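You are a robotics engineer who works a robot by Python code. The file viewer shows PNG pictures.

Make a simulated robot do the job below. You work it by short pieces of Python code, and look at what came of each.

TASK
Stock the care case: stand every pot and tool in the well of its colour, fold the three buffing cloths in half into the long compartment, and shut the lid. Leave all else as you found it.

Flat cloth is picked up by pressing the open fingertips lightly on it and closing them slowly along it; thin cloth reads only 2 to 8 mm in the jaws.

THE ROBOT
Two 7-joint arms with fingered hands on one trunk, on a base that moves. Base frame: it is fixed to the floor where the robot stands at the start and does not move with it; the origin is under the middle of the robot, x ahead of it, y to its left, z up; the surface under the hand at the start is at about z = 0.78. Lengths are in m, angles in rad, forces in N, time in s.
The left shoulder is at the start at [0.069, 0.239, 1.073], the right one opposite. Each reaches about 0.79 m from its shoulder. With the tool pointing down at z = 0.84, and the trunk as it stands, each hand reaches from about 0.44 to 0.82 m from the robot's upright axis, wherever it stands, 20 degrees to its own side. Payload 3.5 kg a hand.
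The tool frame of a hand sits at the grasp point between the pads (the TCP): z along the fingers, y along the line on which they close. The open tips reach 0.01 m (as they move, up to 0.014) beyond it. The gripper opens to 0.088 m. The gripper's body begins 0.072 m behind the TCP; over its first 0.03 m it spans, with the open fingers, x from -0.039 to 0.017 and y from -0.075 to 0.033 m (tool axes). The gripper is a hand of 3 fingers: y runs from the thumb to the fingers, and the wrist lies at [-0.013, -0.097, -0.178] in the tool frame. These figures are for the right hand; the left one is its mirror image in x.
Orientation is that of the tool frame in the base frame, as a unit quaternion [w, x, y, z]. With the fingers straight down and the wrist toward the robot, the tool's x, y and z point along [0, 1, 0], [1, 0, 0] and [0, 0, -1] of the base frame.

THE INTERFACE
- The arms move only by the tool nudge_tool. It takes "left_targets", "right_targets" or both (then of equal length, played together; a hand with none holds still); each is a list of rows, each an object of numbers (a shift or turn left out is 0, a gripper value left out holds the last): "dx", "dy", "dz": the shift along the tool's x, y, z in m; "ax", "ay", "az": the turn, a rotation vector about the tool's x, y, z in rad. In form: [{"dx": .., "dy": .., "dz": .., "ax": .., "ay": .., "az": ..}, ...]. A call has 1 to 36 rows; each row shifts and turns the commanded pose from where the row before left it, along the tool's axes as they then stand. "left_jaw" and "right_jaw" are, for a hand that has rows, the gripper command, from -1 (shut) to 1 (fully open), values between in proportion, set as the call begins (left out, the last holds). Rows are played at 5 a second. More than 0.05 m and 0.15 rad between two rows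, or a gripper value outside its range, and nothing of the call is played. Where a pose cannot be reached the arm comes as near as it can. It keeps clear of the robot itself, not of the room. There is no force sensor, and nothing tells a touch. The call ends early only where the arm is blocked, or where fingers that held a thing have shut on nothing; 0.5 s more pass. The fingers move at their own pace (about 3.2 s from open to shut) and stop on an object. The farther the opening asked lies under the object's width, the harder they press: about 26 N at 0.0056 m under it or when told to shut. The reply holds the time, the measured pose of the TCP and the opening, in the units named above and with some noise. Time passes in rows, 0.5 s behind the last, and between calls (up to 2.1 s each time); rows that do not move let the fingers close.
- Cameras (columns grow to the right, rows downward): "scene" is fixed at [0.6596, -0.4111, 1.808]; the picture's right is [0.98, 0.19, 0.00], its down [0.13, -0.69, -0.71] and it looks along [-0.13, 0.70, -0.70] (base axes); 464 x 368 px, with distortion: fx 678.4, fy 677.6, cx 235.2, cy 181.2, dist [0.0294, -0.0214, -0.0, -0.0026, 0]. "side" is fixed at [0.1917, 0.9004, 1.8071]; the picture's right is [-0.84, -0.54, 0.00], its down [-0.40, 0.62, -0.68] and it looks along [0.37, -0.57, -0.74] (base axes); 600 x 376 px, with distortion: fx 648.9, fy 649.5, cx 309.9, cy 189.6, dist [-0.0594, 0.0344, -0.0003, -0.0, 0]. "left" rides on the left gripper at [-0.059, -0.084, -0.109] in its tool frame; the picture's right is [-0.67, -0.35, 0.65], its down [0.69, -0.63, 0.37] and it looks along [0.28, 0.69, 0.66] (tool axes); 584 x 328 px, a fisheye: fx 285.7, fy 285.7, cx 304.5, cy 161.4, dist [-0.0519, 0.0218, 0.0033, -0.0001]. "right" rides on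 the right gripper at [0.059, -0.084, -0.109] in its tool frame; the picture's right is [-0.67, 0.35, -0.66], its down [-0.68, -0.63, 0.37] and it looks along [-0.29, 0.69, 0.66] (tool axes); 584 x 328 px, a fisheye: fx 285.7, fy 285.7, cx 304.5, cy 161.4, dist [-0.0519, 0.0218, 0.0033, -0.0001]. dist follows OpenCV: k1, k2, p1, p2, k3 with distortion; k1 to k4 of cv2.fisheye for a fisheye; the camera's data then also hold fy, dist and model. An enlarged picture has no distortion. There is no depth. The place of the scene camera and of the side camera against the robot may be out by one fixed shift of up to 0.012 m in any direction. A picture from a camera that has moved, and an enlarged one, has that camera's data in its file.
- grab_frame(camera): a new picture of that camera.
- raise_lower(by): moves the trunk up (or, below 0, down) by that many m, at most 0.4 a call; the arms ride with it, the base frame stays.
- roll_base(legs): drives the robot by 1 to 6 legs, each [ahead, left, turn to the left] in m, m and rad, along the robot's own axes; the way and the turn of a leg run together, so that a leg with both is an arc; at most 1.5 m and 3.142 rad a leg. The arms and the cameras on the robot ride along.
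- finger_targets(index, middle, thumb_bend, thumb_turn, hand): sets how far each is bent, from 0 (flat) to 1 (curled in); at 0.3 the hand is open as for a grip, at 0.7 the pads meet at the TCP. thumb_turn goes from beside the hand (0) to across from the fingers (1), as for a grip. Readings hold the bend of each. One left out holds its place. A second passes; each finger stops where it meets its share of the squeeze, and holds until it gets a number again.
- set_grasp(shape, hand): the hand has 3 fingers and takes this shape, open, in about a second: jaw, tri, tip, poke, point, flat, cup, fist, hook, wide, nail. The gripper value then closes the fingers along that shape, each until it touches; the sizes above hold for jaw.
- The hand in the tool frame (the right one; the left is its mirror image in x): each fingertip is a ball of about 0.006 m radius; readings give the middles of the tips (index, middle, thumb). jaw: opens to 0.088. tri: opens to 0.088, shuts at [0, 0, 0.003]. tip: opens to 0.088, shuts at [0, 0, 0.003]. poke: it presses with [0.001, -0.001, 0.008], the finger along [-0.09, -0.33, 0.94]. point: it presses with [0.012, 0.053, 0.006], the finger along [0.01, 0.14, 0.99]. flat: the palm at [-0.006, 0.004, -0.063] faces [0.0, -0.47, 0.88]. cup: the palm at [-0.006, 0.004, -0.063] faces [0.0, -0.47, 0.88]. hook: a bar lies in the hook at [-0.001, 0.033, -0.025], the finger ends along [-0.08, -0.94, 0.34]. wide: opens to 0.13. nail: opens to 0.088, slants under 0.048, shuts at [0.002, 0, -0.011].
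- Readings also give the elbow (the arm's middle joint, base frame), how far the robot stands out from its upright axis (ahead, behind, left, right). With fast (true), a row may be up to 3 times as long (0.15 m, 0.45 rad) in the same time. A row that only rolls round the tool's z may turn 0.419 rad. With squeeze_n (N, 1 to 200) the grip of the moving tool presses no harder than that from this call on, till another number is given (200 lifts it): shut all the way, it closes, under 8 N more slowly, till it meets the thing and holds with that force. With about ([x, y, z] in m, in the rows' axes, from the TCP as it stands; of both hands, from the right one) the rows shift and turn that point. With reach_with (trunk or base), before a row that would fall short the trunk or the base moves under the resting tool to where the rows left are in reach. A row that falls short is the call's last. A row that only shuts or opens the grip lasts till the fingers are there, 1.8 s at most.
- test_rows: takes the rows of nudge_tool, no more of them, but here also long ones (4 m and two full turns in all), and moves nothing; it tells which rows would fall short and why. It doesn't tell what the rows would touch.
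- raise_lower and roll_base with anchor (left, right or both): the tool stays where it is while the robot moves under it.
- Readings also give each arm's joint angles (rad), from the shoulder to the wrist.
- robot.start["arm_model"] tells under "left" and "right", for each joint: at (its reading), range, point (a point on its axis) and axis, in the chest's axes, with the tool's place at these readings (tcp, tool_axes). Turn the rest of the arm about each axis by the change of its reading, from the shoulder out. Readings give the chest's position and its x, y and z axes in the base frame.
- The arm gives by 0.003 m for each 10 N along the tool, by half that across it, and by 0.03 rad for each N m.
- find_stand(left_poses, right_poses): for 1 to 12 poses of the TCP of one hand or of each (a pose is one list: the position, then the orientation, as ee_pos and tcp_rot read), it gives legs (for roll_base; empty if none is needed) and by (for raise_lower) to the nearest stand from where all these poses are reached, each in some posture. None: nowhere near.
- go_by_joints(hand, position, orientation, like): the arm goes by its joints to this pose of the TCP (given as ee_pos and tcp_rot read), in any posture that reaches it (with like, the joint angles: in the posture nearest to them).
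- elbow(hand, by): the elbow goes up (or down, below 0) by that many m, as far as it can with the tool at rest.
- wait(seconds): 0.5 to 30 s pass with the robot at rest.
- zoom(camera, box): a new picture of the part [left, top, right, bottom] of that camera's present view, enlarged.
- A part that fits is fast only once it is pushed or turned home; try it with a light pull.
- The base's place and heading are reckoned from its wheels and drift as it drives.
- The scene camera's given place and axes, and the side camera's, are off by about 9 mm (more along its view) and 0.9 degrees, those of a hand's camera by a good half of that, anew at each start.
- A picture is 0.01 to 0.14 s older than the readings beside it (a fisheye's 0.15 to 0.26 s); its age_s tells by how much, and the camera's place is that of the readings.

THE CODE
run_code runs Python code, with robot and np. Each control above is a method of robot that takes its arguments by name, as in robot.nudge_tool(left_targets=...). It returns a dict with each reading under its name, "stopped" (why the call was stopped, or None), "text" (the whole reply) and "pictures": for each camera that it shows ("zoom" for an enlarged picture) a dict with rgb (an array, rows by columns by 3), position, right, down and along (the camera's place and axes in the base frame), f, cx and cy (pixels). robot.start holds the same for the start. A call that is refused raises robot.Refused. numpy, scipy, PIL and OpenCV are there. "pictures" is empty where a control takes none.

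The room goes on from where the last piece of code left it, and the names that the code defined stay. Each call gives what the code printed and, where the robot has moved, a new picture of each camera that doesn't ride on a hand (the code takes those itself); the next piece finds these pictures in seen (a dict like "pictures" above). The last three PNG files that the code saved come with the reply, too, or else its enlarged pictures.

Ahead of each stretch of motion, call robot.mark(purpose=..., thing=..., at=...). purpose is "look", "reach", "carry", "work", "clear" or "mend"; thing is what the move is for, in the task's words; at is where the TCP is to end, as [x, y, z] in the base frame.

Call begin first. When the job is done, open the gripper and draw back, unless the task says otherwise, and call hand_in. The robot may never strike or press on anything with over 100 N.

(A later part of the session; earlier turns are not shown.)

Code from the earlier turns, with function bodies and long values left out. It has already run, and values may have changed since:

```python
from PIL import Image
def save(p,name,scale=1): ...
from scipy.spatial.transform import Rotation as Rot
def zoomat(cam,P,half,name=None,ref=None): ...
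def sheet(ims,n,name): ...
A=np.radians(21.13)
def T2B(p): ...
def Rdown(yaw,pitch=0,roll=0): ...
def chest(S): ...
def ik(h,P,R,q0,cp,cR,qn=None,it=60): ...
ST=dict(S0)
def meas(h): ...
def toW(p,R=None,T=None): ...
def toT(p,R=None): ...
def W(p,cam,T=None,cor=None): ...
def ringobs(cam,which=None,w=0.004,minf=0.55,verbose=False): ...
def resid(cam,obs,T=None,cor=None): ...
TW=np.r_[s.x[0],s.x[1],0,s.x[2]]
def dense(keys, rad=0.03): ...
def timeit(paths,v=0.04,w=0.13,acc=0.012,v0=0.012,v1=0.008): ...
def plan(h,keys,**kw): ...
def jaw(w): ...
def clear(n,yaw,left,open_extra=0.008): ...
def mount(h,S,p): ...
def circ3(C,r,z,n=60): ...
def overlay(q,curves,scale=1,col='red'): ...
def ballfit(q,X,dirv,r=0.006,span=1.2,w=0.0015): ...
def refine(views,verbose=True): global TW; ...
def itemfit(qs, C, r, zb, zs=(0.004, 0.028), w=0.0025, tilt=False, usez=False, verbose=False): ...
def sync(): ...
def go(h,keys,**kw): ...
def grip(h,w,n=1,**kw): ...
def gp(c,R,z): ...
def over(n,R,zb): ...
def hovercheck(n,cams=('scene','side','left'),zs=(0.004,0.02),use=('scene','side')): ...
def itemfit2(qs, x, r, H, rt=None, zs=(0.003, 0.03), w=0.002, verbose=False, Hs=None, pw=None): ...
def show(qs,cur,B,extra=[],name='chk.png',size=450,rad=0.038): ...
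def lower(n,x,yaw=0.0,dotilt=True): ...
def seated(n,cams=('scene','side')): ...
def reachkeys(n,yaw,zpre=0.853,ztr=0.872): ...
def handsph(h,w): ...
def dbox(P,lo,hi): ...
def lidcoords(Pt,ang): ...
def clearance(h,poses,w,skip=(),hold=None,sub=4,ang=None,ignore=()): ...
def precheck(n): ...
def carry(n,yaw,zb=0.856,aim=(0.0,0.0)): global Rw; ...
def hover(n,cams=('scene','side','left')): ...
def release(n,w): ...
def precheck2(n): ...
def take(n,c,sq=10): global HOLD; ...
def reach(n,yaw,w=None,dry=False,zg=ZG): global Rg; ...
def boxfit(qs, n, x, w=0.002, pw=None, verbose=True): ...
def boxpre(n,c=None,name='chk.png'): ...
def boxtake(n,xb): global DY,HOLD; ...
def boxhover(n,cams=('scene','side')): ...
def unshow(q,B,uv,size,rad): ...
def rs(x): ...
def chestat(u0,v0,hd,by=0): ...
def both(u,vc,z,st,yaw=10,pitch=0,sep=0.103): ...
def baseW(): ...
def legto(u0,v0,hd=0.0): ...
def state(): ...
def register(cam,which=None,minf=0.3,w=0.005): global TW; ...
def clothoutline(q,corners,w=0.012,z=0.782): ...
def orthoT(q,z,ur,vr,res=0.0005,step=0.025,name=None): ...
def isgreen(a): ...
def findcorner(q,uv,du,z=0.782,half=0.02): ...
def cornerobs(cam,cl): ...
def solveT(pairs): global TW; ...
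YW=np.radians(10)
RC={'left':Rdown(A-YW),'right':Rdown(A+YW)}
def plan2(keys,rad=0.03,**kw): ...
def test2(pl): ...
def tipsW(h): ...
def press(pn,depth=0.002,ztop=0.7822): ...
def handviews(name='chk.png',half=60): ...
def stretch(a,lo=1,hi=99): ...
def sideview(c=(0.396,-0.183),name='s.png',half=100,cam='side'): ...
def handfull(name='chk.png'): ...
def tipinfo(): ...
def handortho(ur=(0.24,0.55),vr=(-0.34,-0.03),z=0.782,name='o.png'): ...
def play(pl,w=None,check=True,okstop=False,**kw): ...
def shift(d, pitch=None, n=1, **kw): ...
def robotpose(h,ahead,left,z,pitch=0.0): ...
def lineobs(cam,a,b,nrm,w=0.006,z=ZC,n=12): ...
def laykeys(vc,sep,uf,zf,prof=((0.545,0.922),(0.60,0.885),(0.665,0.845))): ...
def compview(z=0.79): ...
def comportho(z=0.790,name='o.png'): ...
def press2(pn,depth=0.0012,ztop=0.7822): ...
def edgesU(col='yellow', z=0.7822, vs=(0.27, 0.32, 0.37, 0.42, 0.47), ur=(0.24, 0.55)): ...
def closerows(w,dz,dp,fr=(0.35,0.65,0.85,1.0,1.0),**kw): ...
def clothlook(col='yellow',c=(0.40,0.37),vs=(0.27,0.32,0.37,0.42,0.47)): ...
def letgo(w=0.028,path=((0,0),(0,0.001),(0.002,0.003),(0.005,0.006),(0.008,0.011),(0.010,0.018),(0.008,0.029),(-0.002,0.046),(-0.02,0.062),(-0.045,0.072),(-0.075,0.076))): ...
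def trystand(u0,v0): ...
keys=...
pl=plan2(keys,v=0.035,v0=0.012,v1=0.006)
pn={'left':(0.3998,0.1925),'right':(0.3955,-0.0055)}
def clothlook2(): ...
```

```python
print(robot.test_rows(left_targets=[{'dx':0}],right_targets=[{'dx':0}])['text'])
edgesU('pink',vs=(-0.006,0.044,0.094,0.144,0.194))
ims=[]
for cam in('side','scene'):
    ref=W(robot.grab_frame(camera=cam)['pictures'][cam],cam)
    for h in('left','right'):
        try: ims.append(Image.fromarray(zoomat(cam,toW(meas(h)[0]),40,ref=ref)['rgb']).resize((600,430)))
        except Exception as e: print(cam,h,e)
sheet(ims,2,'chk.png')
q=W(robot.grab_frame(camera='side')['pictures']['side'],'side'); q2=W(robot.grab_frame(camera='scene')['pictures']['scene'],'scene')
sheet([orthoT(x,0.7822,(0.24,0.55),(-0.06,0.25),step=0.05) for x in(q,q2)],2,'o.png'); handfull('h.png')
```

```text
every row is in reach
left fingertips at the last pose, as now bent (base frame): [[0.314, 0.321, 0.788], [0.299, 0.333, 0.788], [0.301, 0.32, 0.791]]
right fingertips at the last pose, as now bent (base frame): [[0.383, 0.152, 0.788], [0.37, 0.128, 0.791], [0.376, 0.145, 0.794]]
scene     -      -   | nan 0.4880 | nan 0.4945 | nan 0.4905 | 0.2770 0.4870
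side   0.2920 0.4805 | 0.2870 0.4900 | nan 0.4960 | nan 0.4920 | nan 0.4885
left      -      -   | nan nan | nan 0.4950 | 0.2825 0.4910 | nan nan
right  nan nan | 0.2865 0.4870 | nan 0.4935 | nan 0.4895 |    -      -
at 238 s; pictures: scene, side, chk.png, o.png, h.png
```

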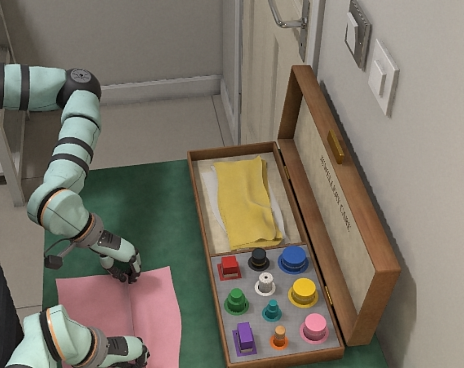

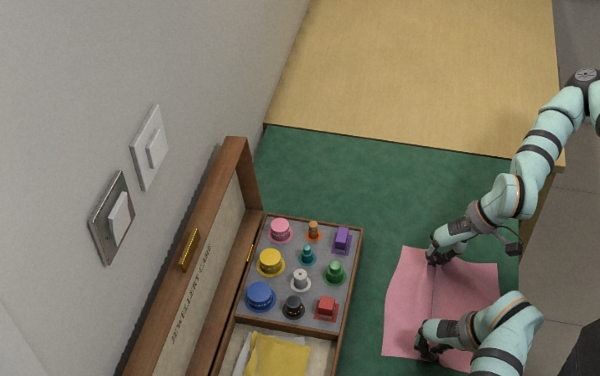

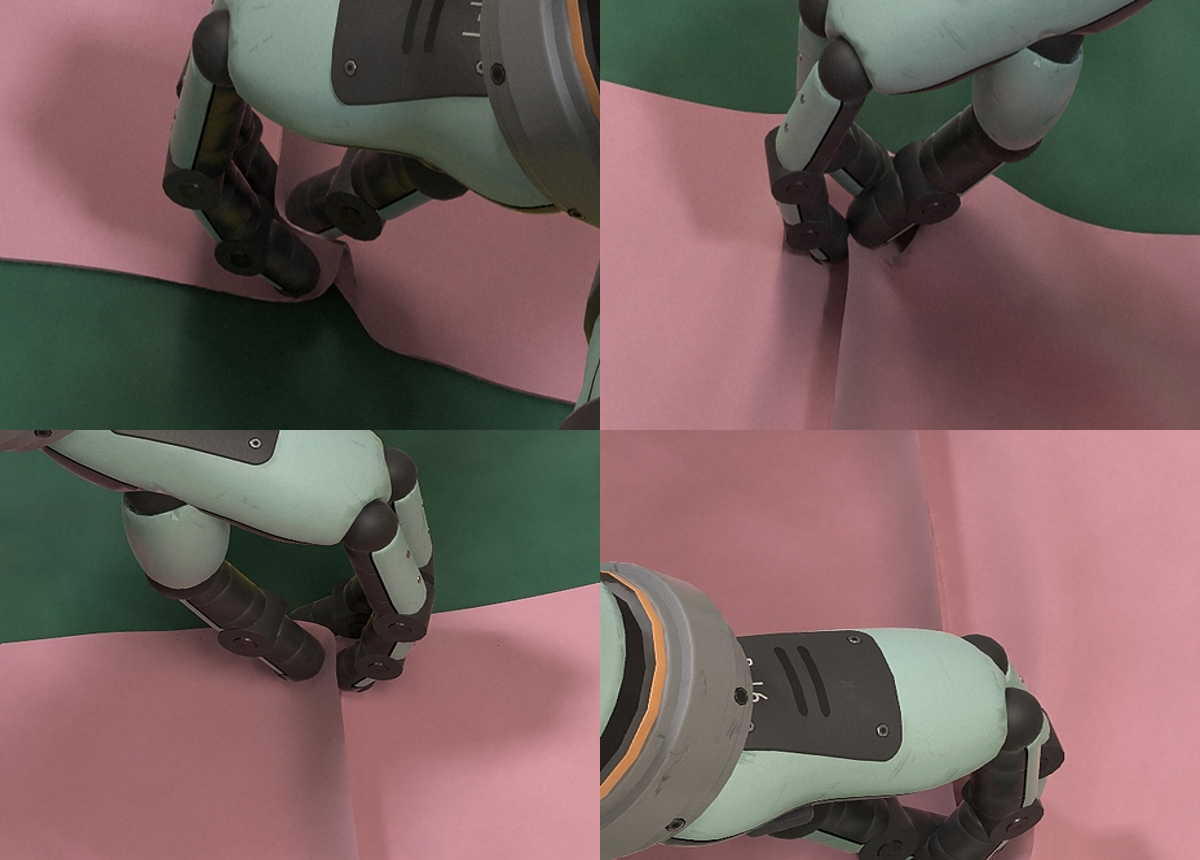

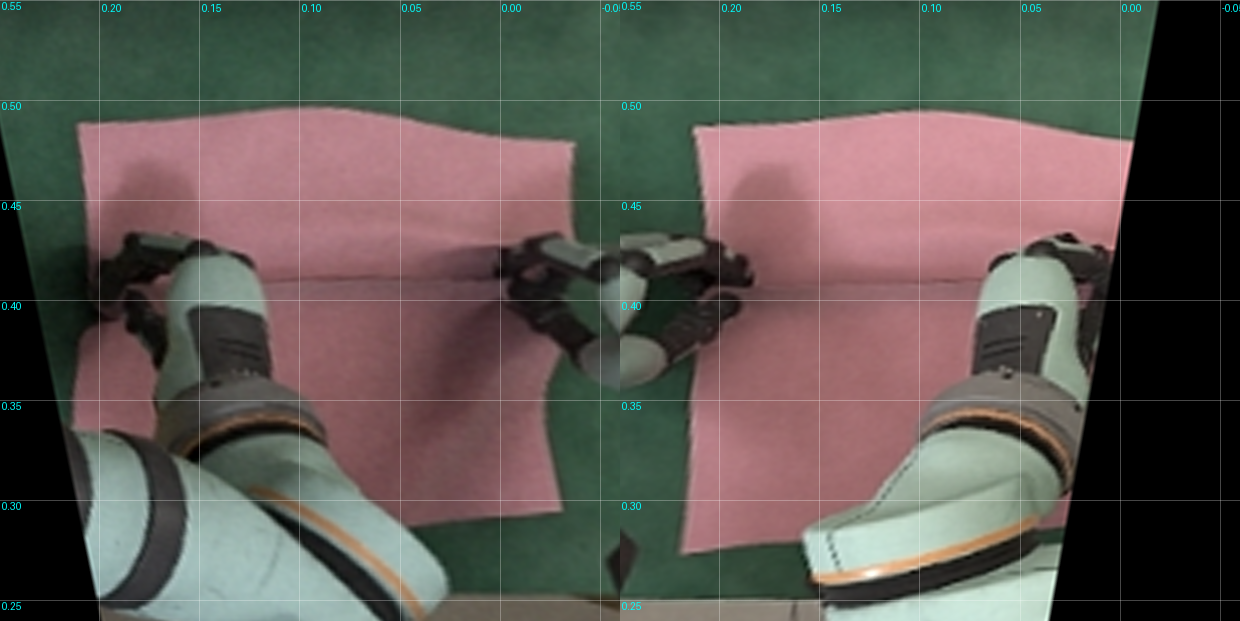

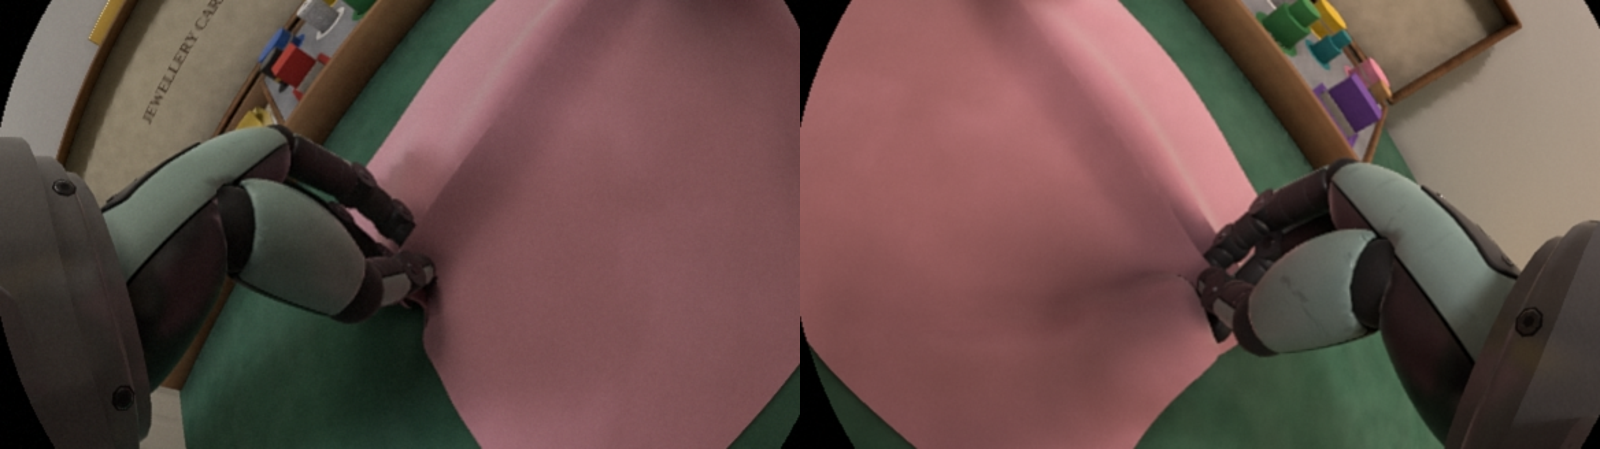

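```python
robot.mark(purpose='mend',thing='pink buffing cloth (move the pinch to its midline)',at=[float(x) for x in T2B([0.402,0.1925,0.792])])
sync(); pl={}
for h,du in(('left',0.0),('right',0.005)):
    P,R=toW(*meas(h)); rows=[]
    for i in range(1,10):
        f=min(1,i/3); y=0.010+0.021*min(1,i/8)
        rows.append(toT(P+T2B([du*i/9,0,0.05*f*y-0.0002]),R@Rot.from_rotvec([0.05*f,0,0]).as_matrix()))
    pl[h]=rows
play(pl,w=0.05,okstop=True); tipinfo(); print(tipsW('left'),tipsW('right'))
```

```text
left 9 rows t 240.5 tcpT [0.4005 0.1928 0.7926] err mm [-0.1  0.5 -0.1] rot [ 0.001 -0.003 -0.001] w 0.0488 elbow [0.35 0.5  1.  ]
right 9 rows t 240.5 tcpT [ 0.4013 -0.0052  0.7919] err mm [-0.9 -0.8 -0.1] rot [-0.002  0.005 -0.005] w 0.0358 elbow [ 0.18 -0.28  1.03]
left 0.0488 [[-0.005, 0.0316, 0.0036], [0.0085, 0.0286, 0.0036], [-0.0009, -0.0316, 0.0017]] bottoms [0.7816 0.7818 0.7863]
right 0.0358 [[0.0046, 0.0221, 0.0032], [-0.0091, 0.0316, 0.0036], [-0.0001, -0.0175, 0.0025]] bottoms [0.7817 0.7809 0.7842]
[[0.4307 0.1826 0.7876]
 [0.43   0.1964 0.7878]
 [0.3692 0.1973 0.7923]] [[ 0.4221  0.0031  0.7877]
 [ 0.4337 -0.0088  0.7869]
 [ 0.3839 -0.0083  0.7902]]
at 241 s; pictures: scene, side
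```

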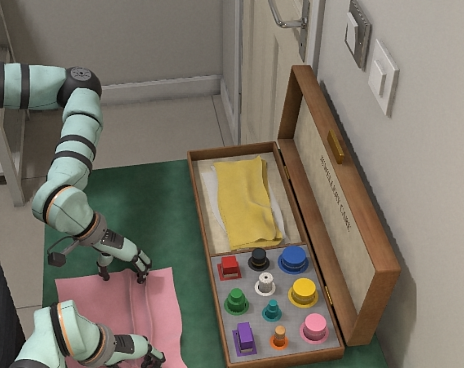

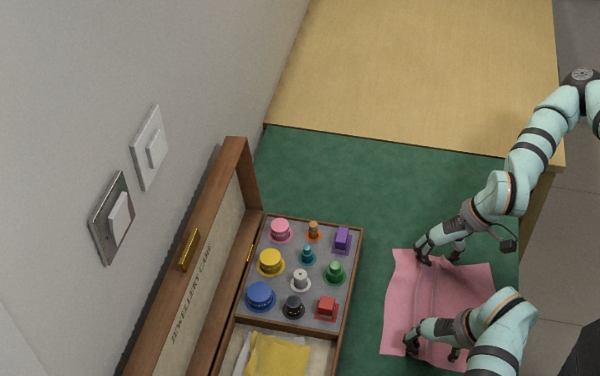

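```python
q=clothlook2(); print(robot.test_rows(left_targets=[{'dx':0}],right_targets=[{'dx':0}])['text'])
```

```text
scene     -      -   | nan 0.4880 | nan 0.4950 | nan 0.4915 | 0.2760 0.4900
side   0.3055 0.4940 | nan 0.4915 | nan 0.4970 | nan 0.4925 | nan 0.4920
left      -      -   | nan nan | nan 0.4955 | 0.2825 0.4920 | nan nan
right  nan nan | 0.2920 0.4985 | nan 0.4940 | nan nan |    -      -  
every row is in reach
left fingertips at the last pose, as now bent (base frame): [[0.331, 0.325, 0.787], [0.326, 0.339, 0.787], [0.269, 0.317, 0.791]]
right fingertips at the last pose, as now bent (base frame): [[0.391, 0.156, 0.787], [0.406, 0.148, 0.787], [0.36, 0.131, 0.79]]
at 241 s; pictures: scene, side, s.png, chk.png, h.png
```

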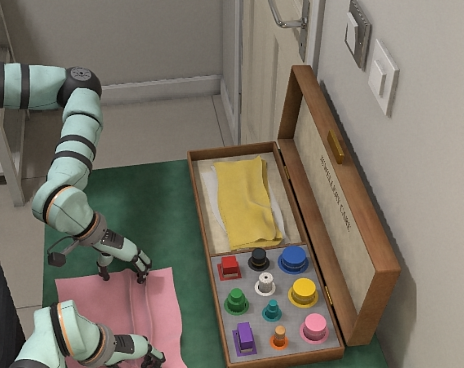

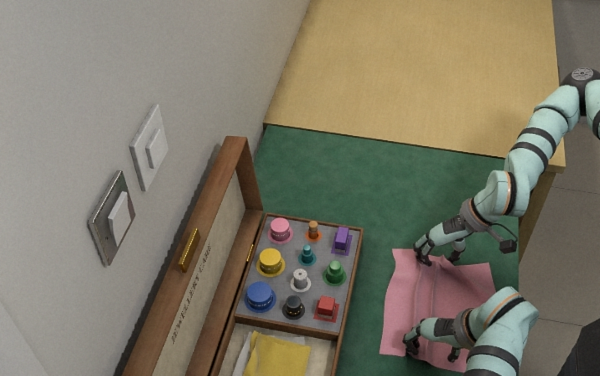

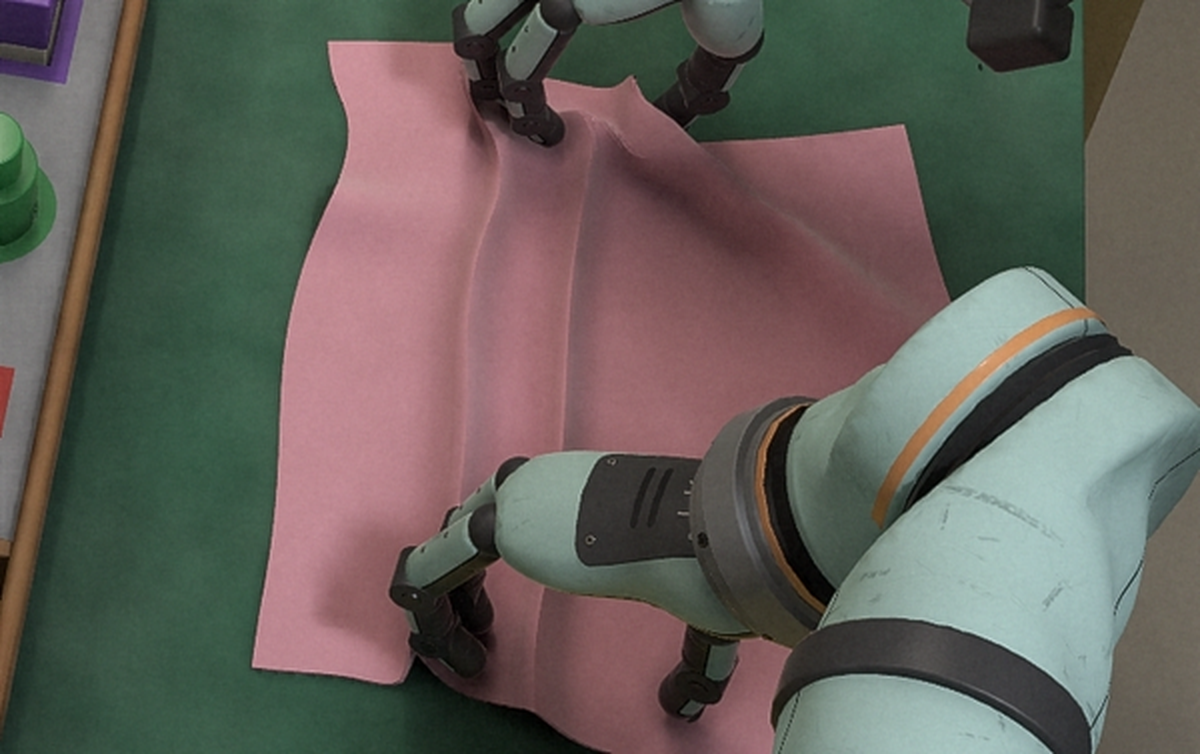

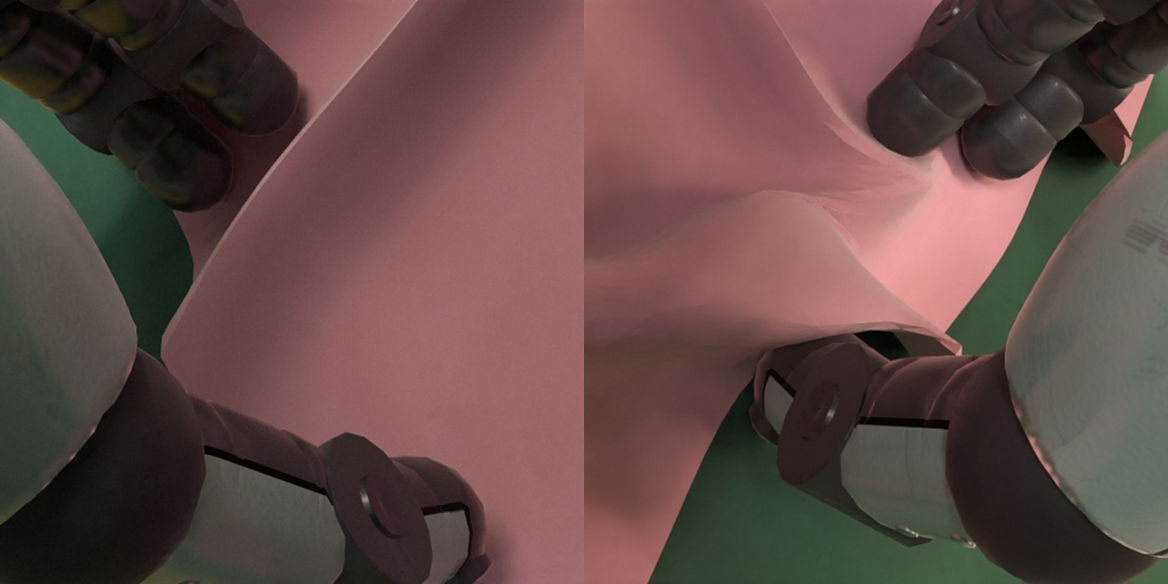

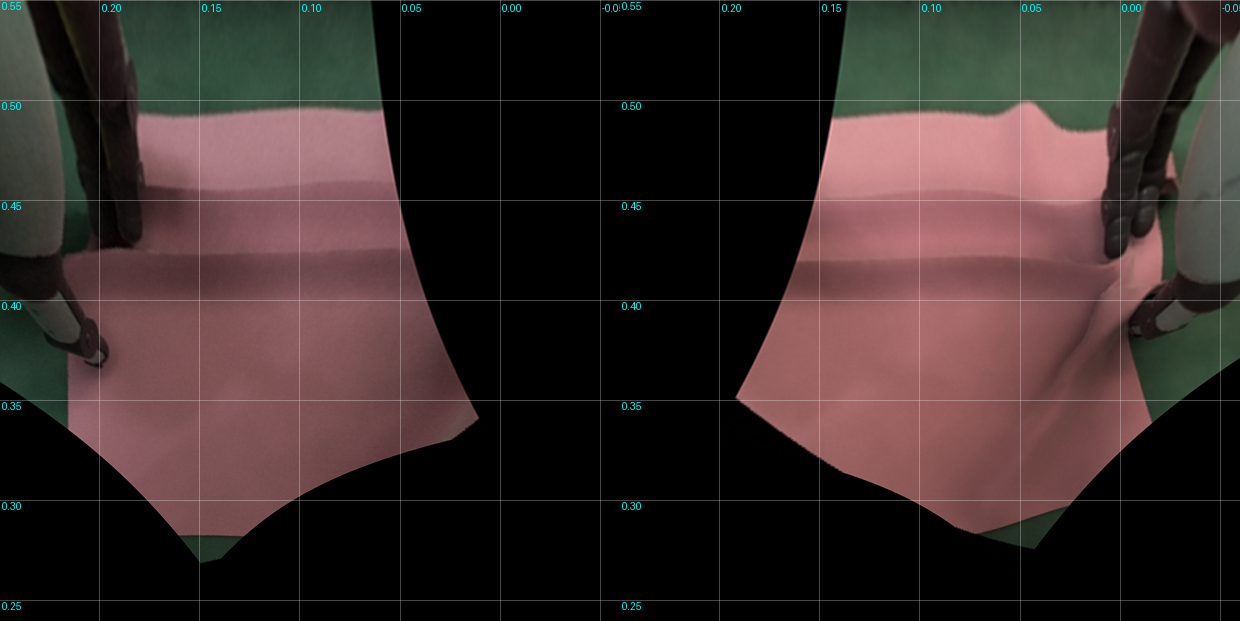

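```python
ref=W(robot.grab_frame(camera='side')['pictures']['side'],'side'); q=W(zoomat('side',T2B([0.39,0.03,0.785]),70,ref=ref),'side'); save(q,'s.png',2)
a=orthoT(q,0.7822,(0.26,0.52),(-0.06,0.12),res=0.0003,step=0.02)
refr=W(robot.grab_frame(camera='right')['pictures']['right'],'right')
b=orthoT(refr,0.7822,(0.26,0.52),(-0.06,0.12),res=0.0003,step=0.02)
sheet([a,b],2,'o.png'); handfull('h.png')
```

```text
at 241 s; pictures: s.png, o.png, h.png
```

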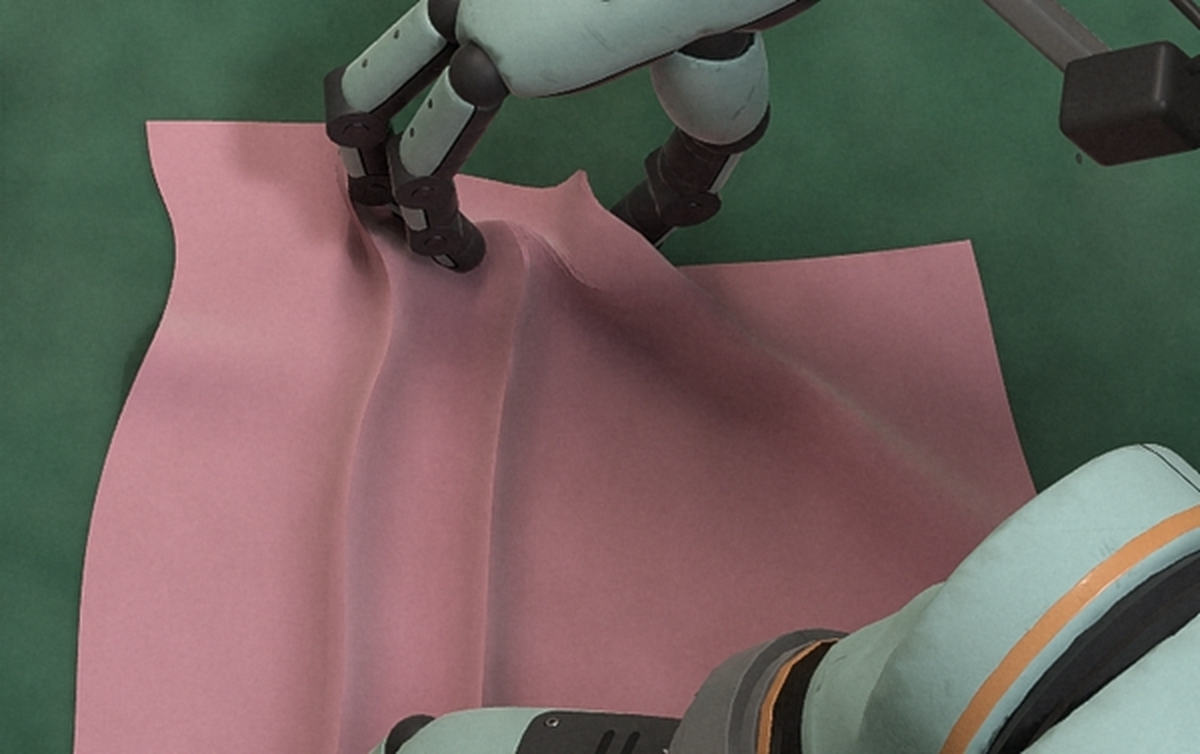

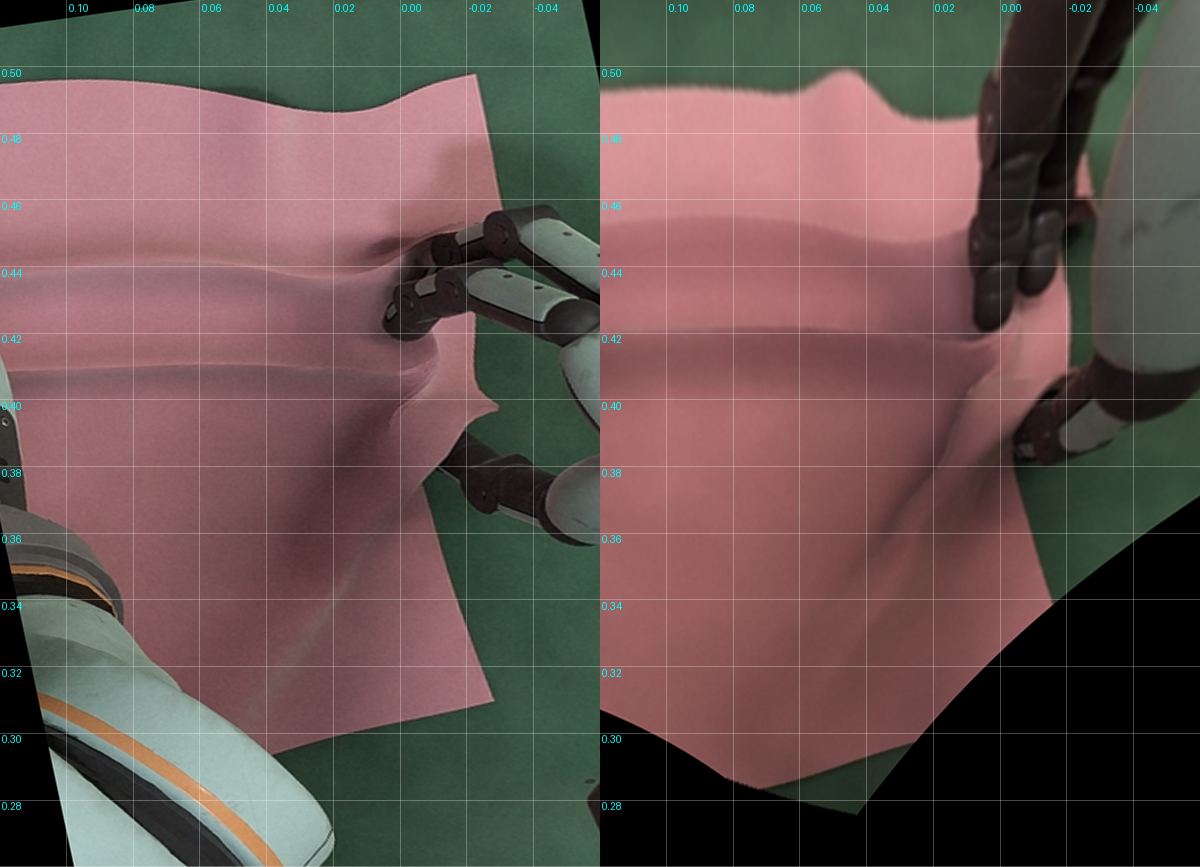

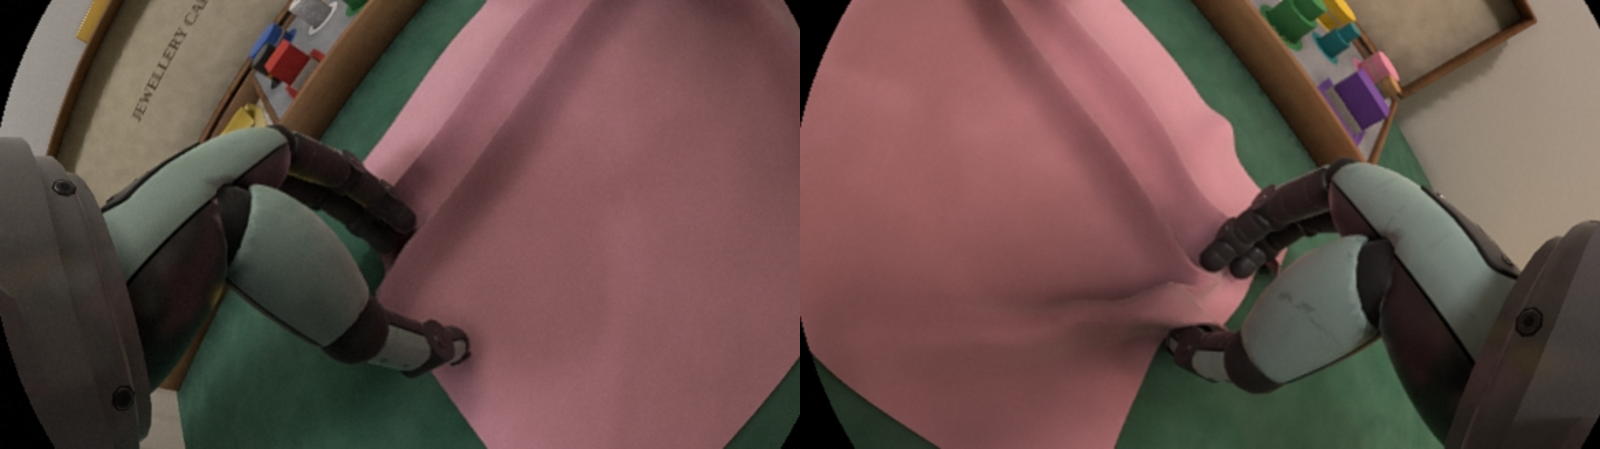

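```python
def tippose(h,uvz,tip,yaw,pitch):
    R=Rdown(A+np.radians(yaw),pitch); return T2B(uvz)-R@np.array(tip),R
sync()
FING=[-0.002,0.031,0.0036]; THUMB=[0,-0.031,0.003]
for nm,tip,yaw,pit in(('fing',FING,10,-0.55),('fing',FING,25,-0.45),('fing',FING,35,-0.35),('thumb',THUMB,50,0.2),('thumb',THUMB,60,0.15)):
    ks=[(T2B([0.399,-0.009,0.80]),Rdown(A+YW,-0.05),0.005),tippose('right',[0.355,-0.002,0.812],tip,yaw,pit)+(0.01,),tippose('right',[0.346,-0.002,0.7872],tip,yaw,pit)+(0.0,),tippose('right',[0.323,-0.018,0.7872],tip,yaw,pit)+(0.0,)]
    pl=plan2({'right':ks},v=0.02); print(nm,yaw,pit,len(pl['right']),test2(pl).split('\n')[0][:200])
    cp,cR=chest(ST); print(ik('right',*pl['right'][-1],ST['right_joint angles'],cp,cR))
```

```text
fing 10 -0.55 8 every row is in reach
(array([ 1.0135,  1.4724, -0.9973,  2.4151,  1.7636, -1.6124,  1.5305]), np.float64(1.3262506306730365e-05), np.float64(1.0819564192273223e-07), np.float64(0.09820692872658565))
fing 25 -0.45 8 every row is in reach
(array([ 0.954 ,  1.5426, -0.98  ,  2.4643,  1.6236, -1.4391,  1.213 ]), np.float64(1.5976723229760555e-05), np.float64(1.4170711336545303e-07), np.float64(0.048948819109808195))
fing 35 -0.35 8 every row is in reach
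(array([ 0.8767,  1.6255, -0.9588,  2.4917,  1.5013, -1.2225,  0.9512]), np.float64(2.559593494777481e-05), np.float64(2.1740122136701854e-07), np.float64(0.02155359810951163))
thumb 50 0.2 10 every row is in reach
(array([ 0.6554,  1.6908, -0.975 ,  2.413 ,  0.8373, -0.335 ,  0.6273]), np.float64(8.774612768220975e-05), np.float64(1.1108157419501559e-06), np.float64(0.10029849421399106))
thumb 60 0.15 11 every row is in reach
(array([ 0.8796,  1.6859, -1.1697,  2.3639,  1.4202, -0.3375, -0.0154]), np.float64(9.240902572969609e-05), np.float64(9.33347004583096e-07), np.float64(0.14938689986752074))
at 241 s; pictures: scene, side
```

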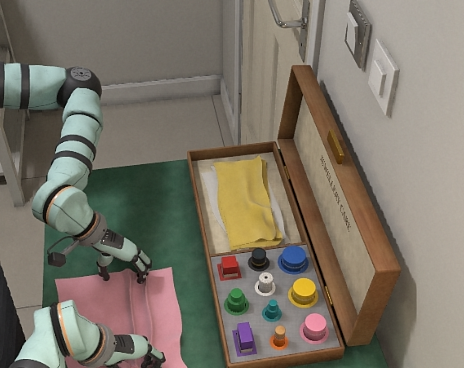

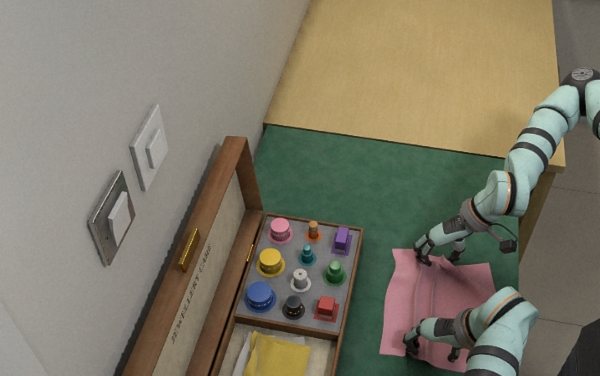

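```python
robot.mark(purpose='mend',thing='pink buffing cloth (smooth its near right corner)',at=[float(x) for x in tippose('right',[0.323,-0.018,0.7872],FING,10,-0.5)[0]])
ks=[(T2B([0.400,-0.010,0.801]),Rdown(A+YW,-0.05),0.006),tippose('right',[0.412,-0.008,0.818],FING,10,-0.15)+(0.012,),tippose('right',[0.355,-0.003,0.815],FING,10,-0.47)+(0.012,),tippose('right',[0.345,-0.0015,0.794],FING,10,-0.5)+(0.0,)]
pl=plan2({'right':ks},v=0.025,v0=0.005,acc=0.008,v1=0.005); print(len(pl['right']))
play(pl,okstop=True); tipinfo(); print(tipsW('right'))
def rightlook():
    ref=W(robot.grab_frame(camera='side')['pictures']['side'],'side'); q=W(zoomat('side',T2B([0.39,0.04,0.785]),80,ref=ref),'side'); save(q,'s.png',2)
    a=orthoT(q,0.7822,(0.25,0.53),(-0.06,0.14),res=0.0003,step=0.02)
    b=orthoT(W(robot.grab_frame(camera='right')['pictures']['right'],'right'),0.7822,(0.25,0.53),(-0.06,0.14),res=0.0003,step=0.02)
    sheet([a,b],2,'o.png')
rightlook()
```

```text
8
right 8 rows t 242.7 tcpT [ 0.3193 -0.0036  0.8115] err mm [-0.4  0.2 -0.5] rot [ 0.002 -0.002 -0.   ] w 0.0483 elbow [ 0.2  -0.27  1.06]
left 0.0496 [[-0.005, 0.0316, 0.0036], [0.0086, 0.0299, 0.0032], [-0.0009, -0.0316, 0.0017]] bottoms [0.7816 0.7821 0.7863]
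right 0.0483 [[0.0053, 0.0308, 0.0032], [-0.0091, 0.0316, 0.0036], [-0.0002, -0.0319, 0.0017]] bottoms [0.788  0.7873 0.8192]
[[ 0.3435  0.006   0.794 ]
 [ 0.3465 -0.0081  0.7933]
 [ 0.2909 -0.0088  0.8252]]
at 243 s; pictures: scene, side, s.png, o.png
```

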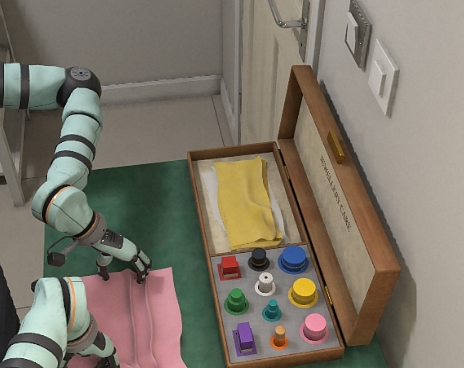

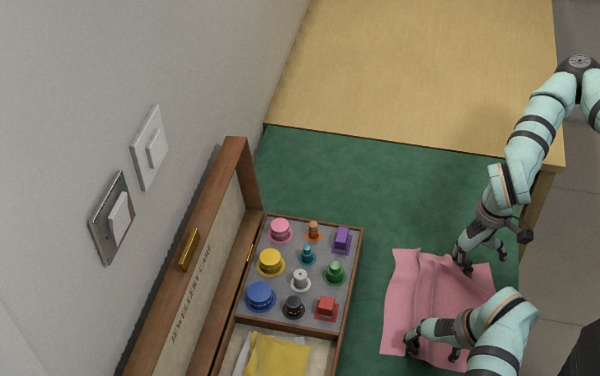

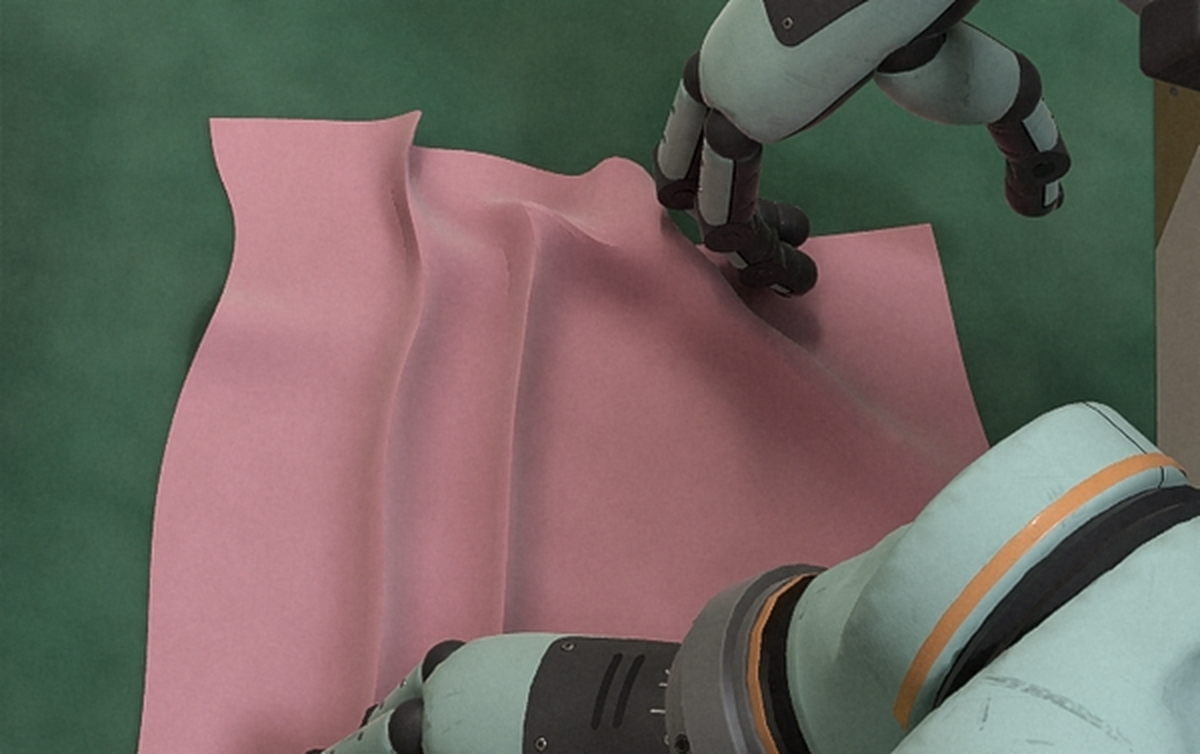

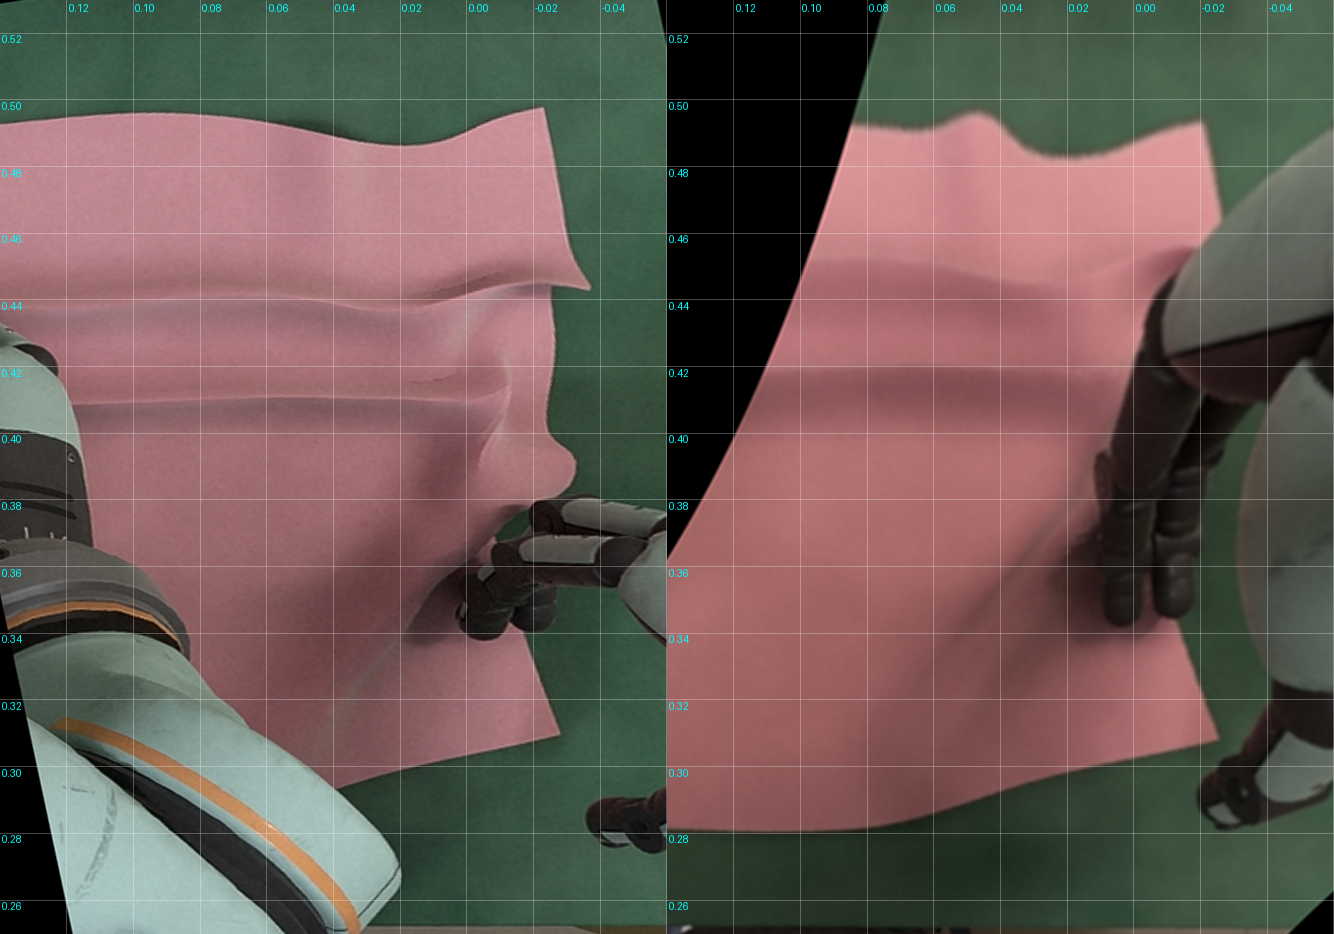

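```python
sync(); P,R=toW(*meas('right'))
d=[(0,0.002,-0.004),(0,0.003,-0.0063),(-0.002,0.002,-0.0063),(-0.008,-0.001,-0.0063),(-0.015,-0.005,-0.0063),(-0.022,-0.009,-0.0063),(-0.028,-0.012,-0.0063),(-0.030,-0.013,-0.0063),(-0.030,-0.013,-0.003),(-0.027,-0.012,0.008)]
play({'right':[toT(P+T2B(x),R) for x in d]},okstop=True); tipinfo(); rightlook()
```

```text
right 10 rows t 245.1 tcpT [ 0.2916 -0.0153  0.8194] err mm [-0.8  0.  -0.1] rot [ 0. -0.  0.] w 0.0483 elbow [ 0.17 -0.28  1.08]
left 0.0501 [[-0.005, 0.0316, 0.0036], [0.0105, 0.032, 0.0029], [-0.0009, -0.0316, 0.0017]] bottoms [0.7815 0.7823 0.7864]
right 0.0483 [[0.0053, 0.0308, 0.0032], [-0.0091, 0.0316, 0.0036], [-0.0002, -0.0319, 0.0017]] bottoms [0.7959 0.7952 0.8271]
at 245 s; pictures: scene, side, s.png, o.png
```

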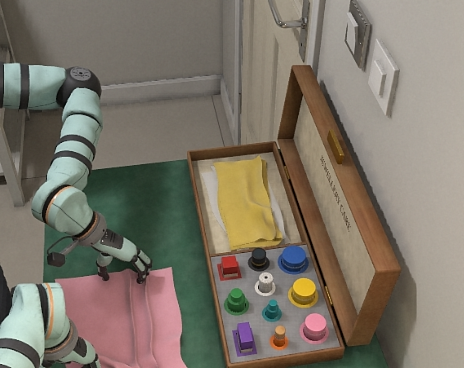

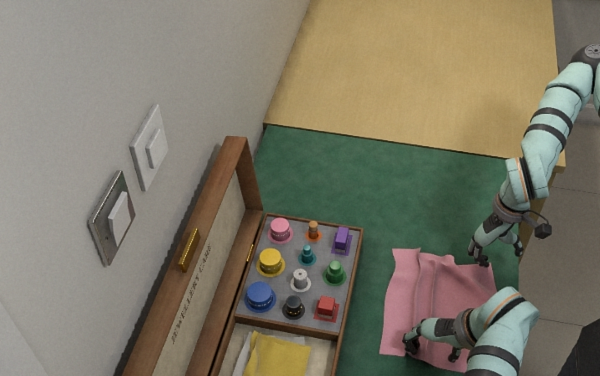

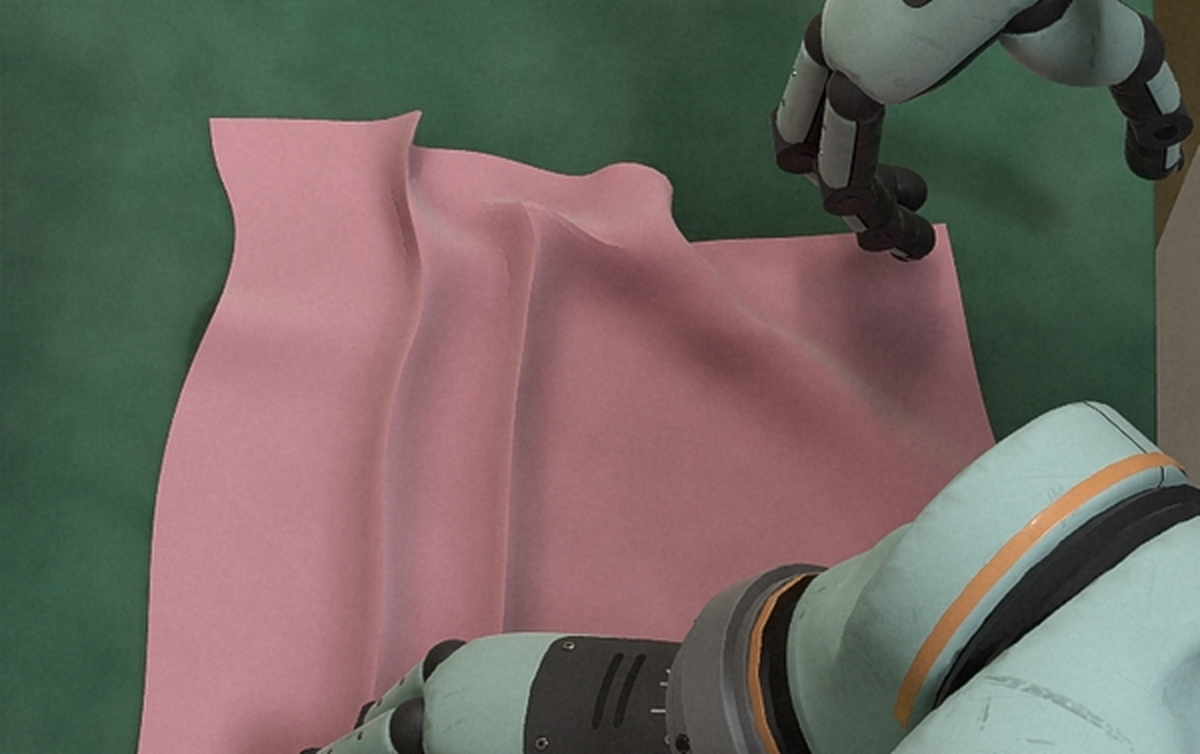

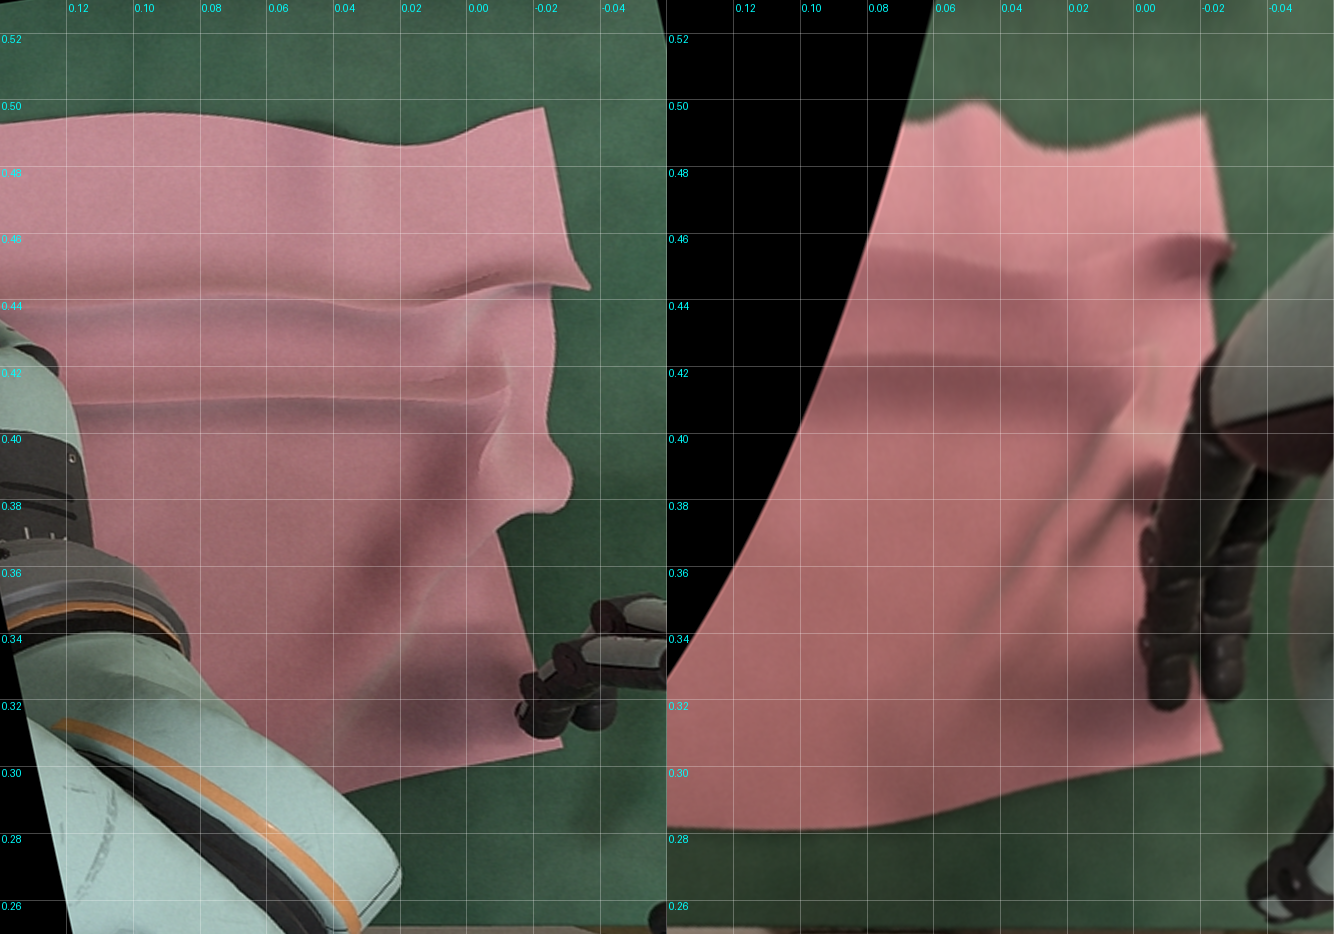

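```python
sync(); P,R=toW(*meas('right'))
d=[(0.012,0.008,0.0),(0.023,0.015,-0.005),(0.026,0.0165,-0.012),(0.026,0.0165,-0.0157)]
play({'right':[toT(P+T2B(x),R) for x in d]},okstop=True); tipinfo(); print(tipsW('right'))
ref=W(robot.grab_frame(camera='right')['pictures']['right'],'right'); save(zoomat('right',T2B(tipsW('right')[:2].mean(0)),50,ref=ref),'chk.png',1)
```

```text
right 4 rows t 246.4 tcpT [0.3181 0.0014 0.8042] err mm [0.4 0.3 0.5] rot [ 0. -0.  0.] w 0.0484 elbow [ 0.2  -0.27  1.05]
left 0.0496 [[-0.005, 0.0316, 0.0036], [0.0094, 0.0315, 0.0042], [-0.0009, -0.0316, 0.0017]] bottoms [0.7817 0.7812 0.7866]
right 0.0484 [[0.0053, 0.0308, 0.0032], [-0.0091, 0.0316, 0.0036], [-0.0002, -0.0319, 0.0017]] bottoms [0.7807 0.78   0.8119]
[[ 0.3423  0.011   0.7867]
 [ 0.3453 -0.0031  0.786 ]
 [ 0.2897 -0.0038  0.8179]]
at 246 s; pictures: scene, side, chk.png
```

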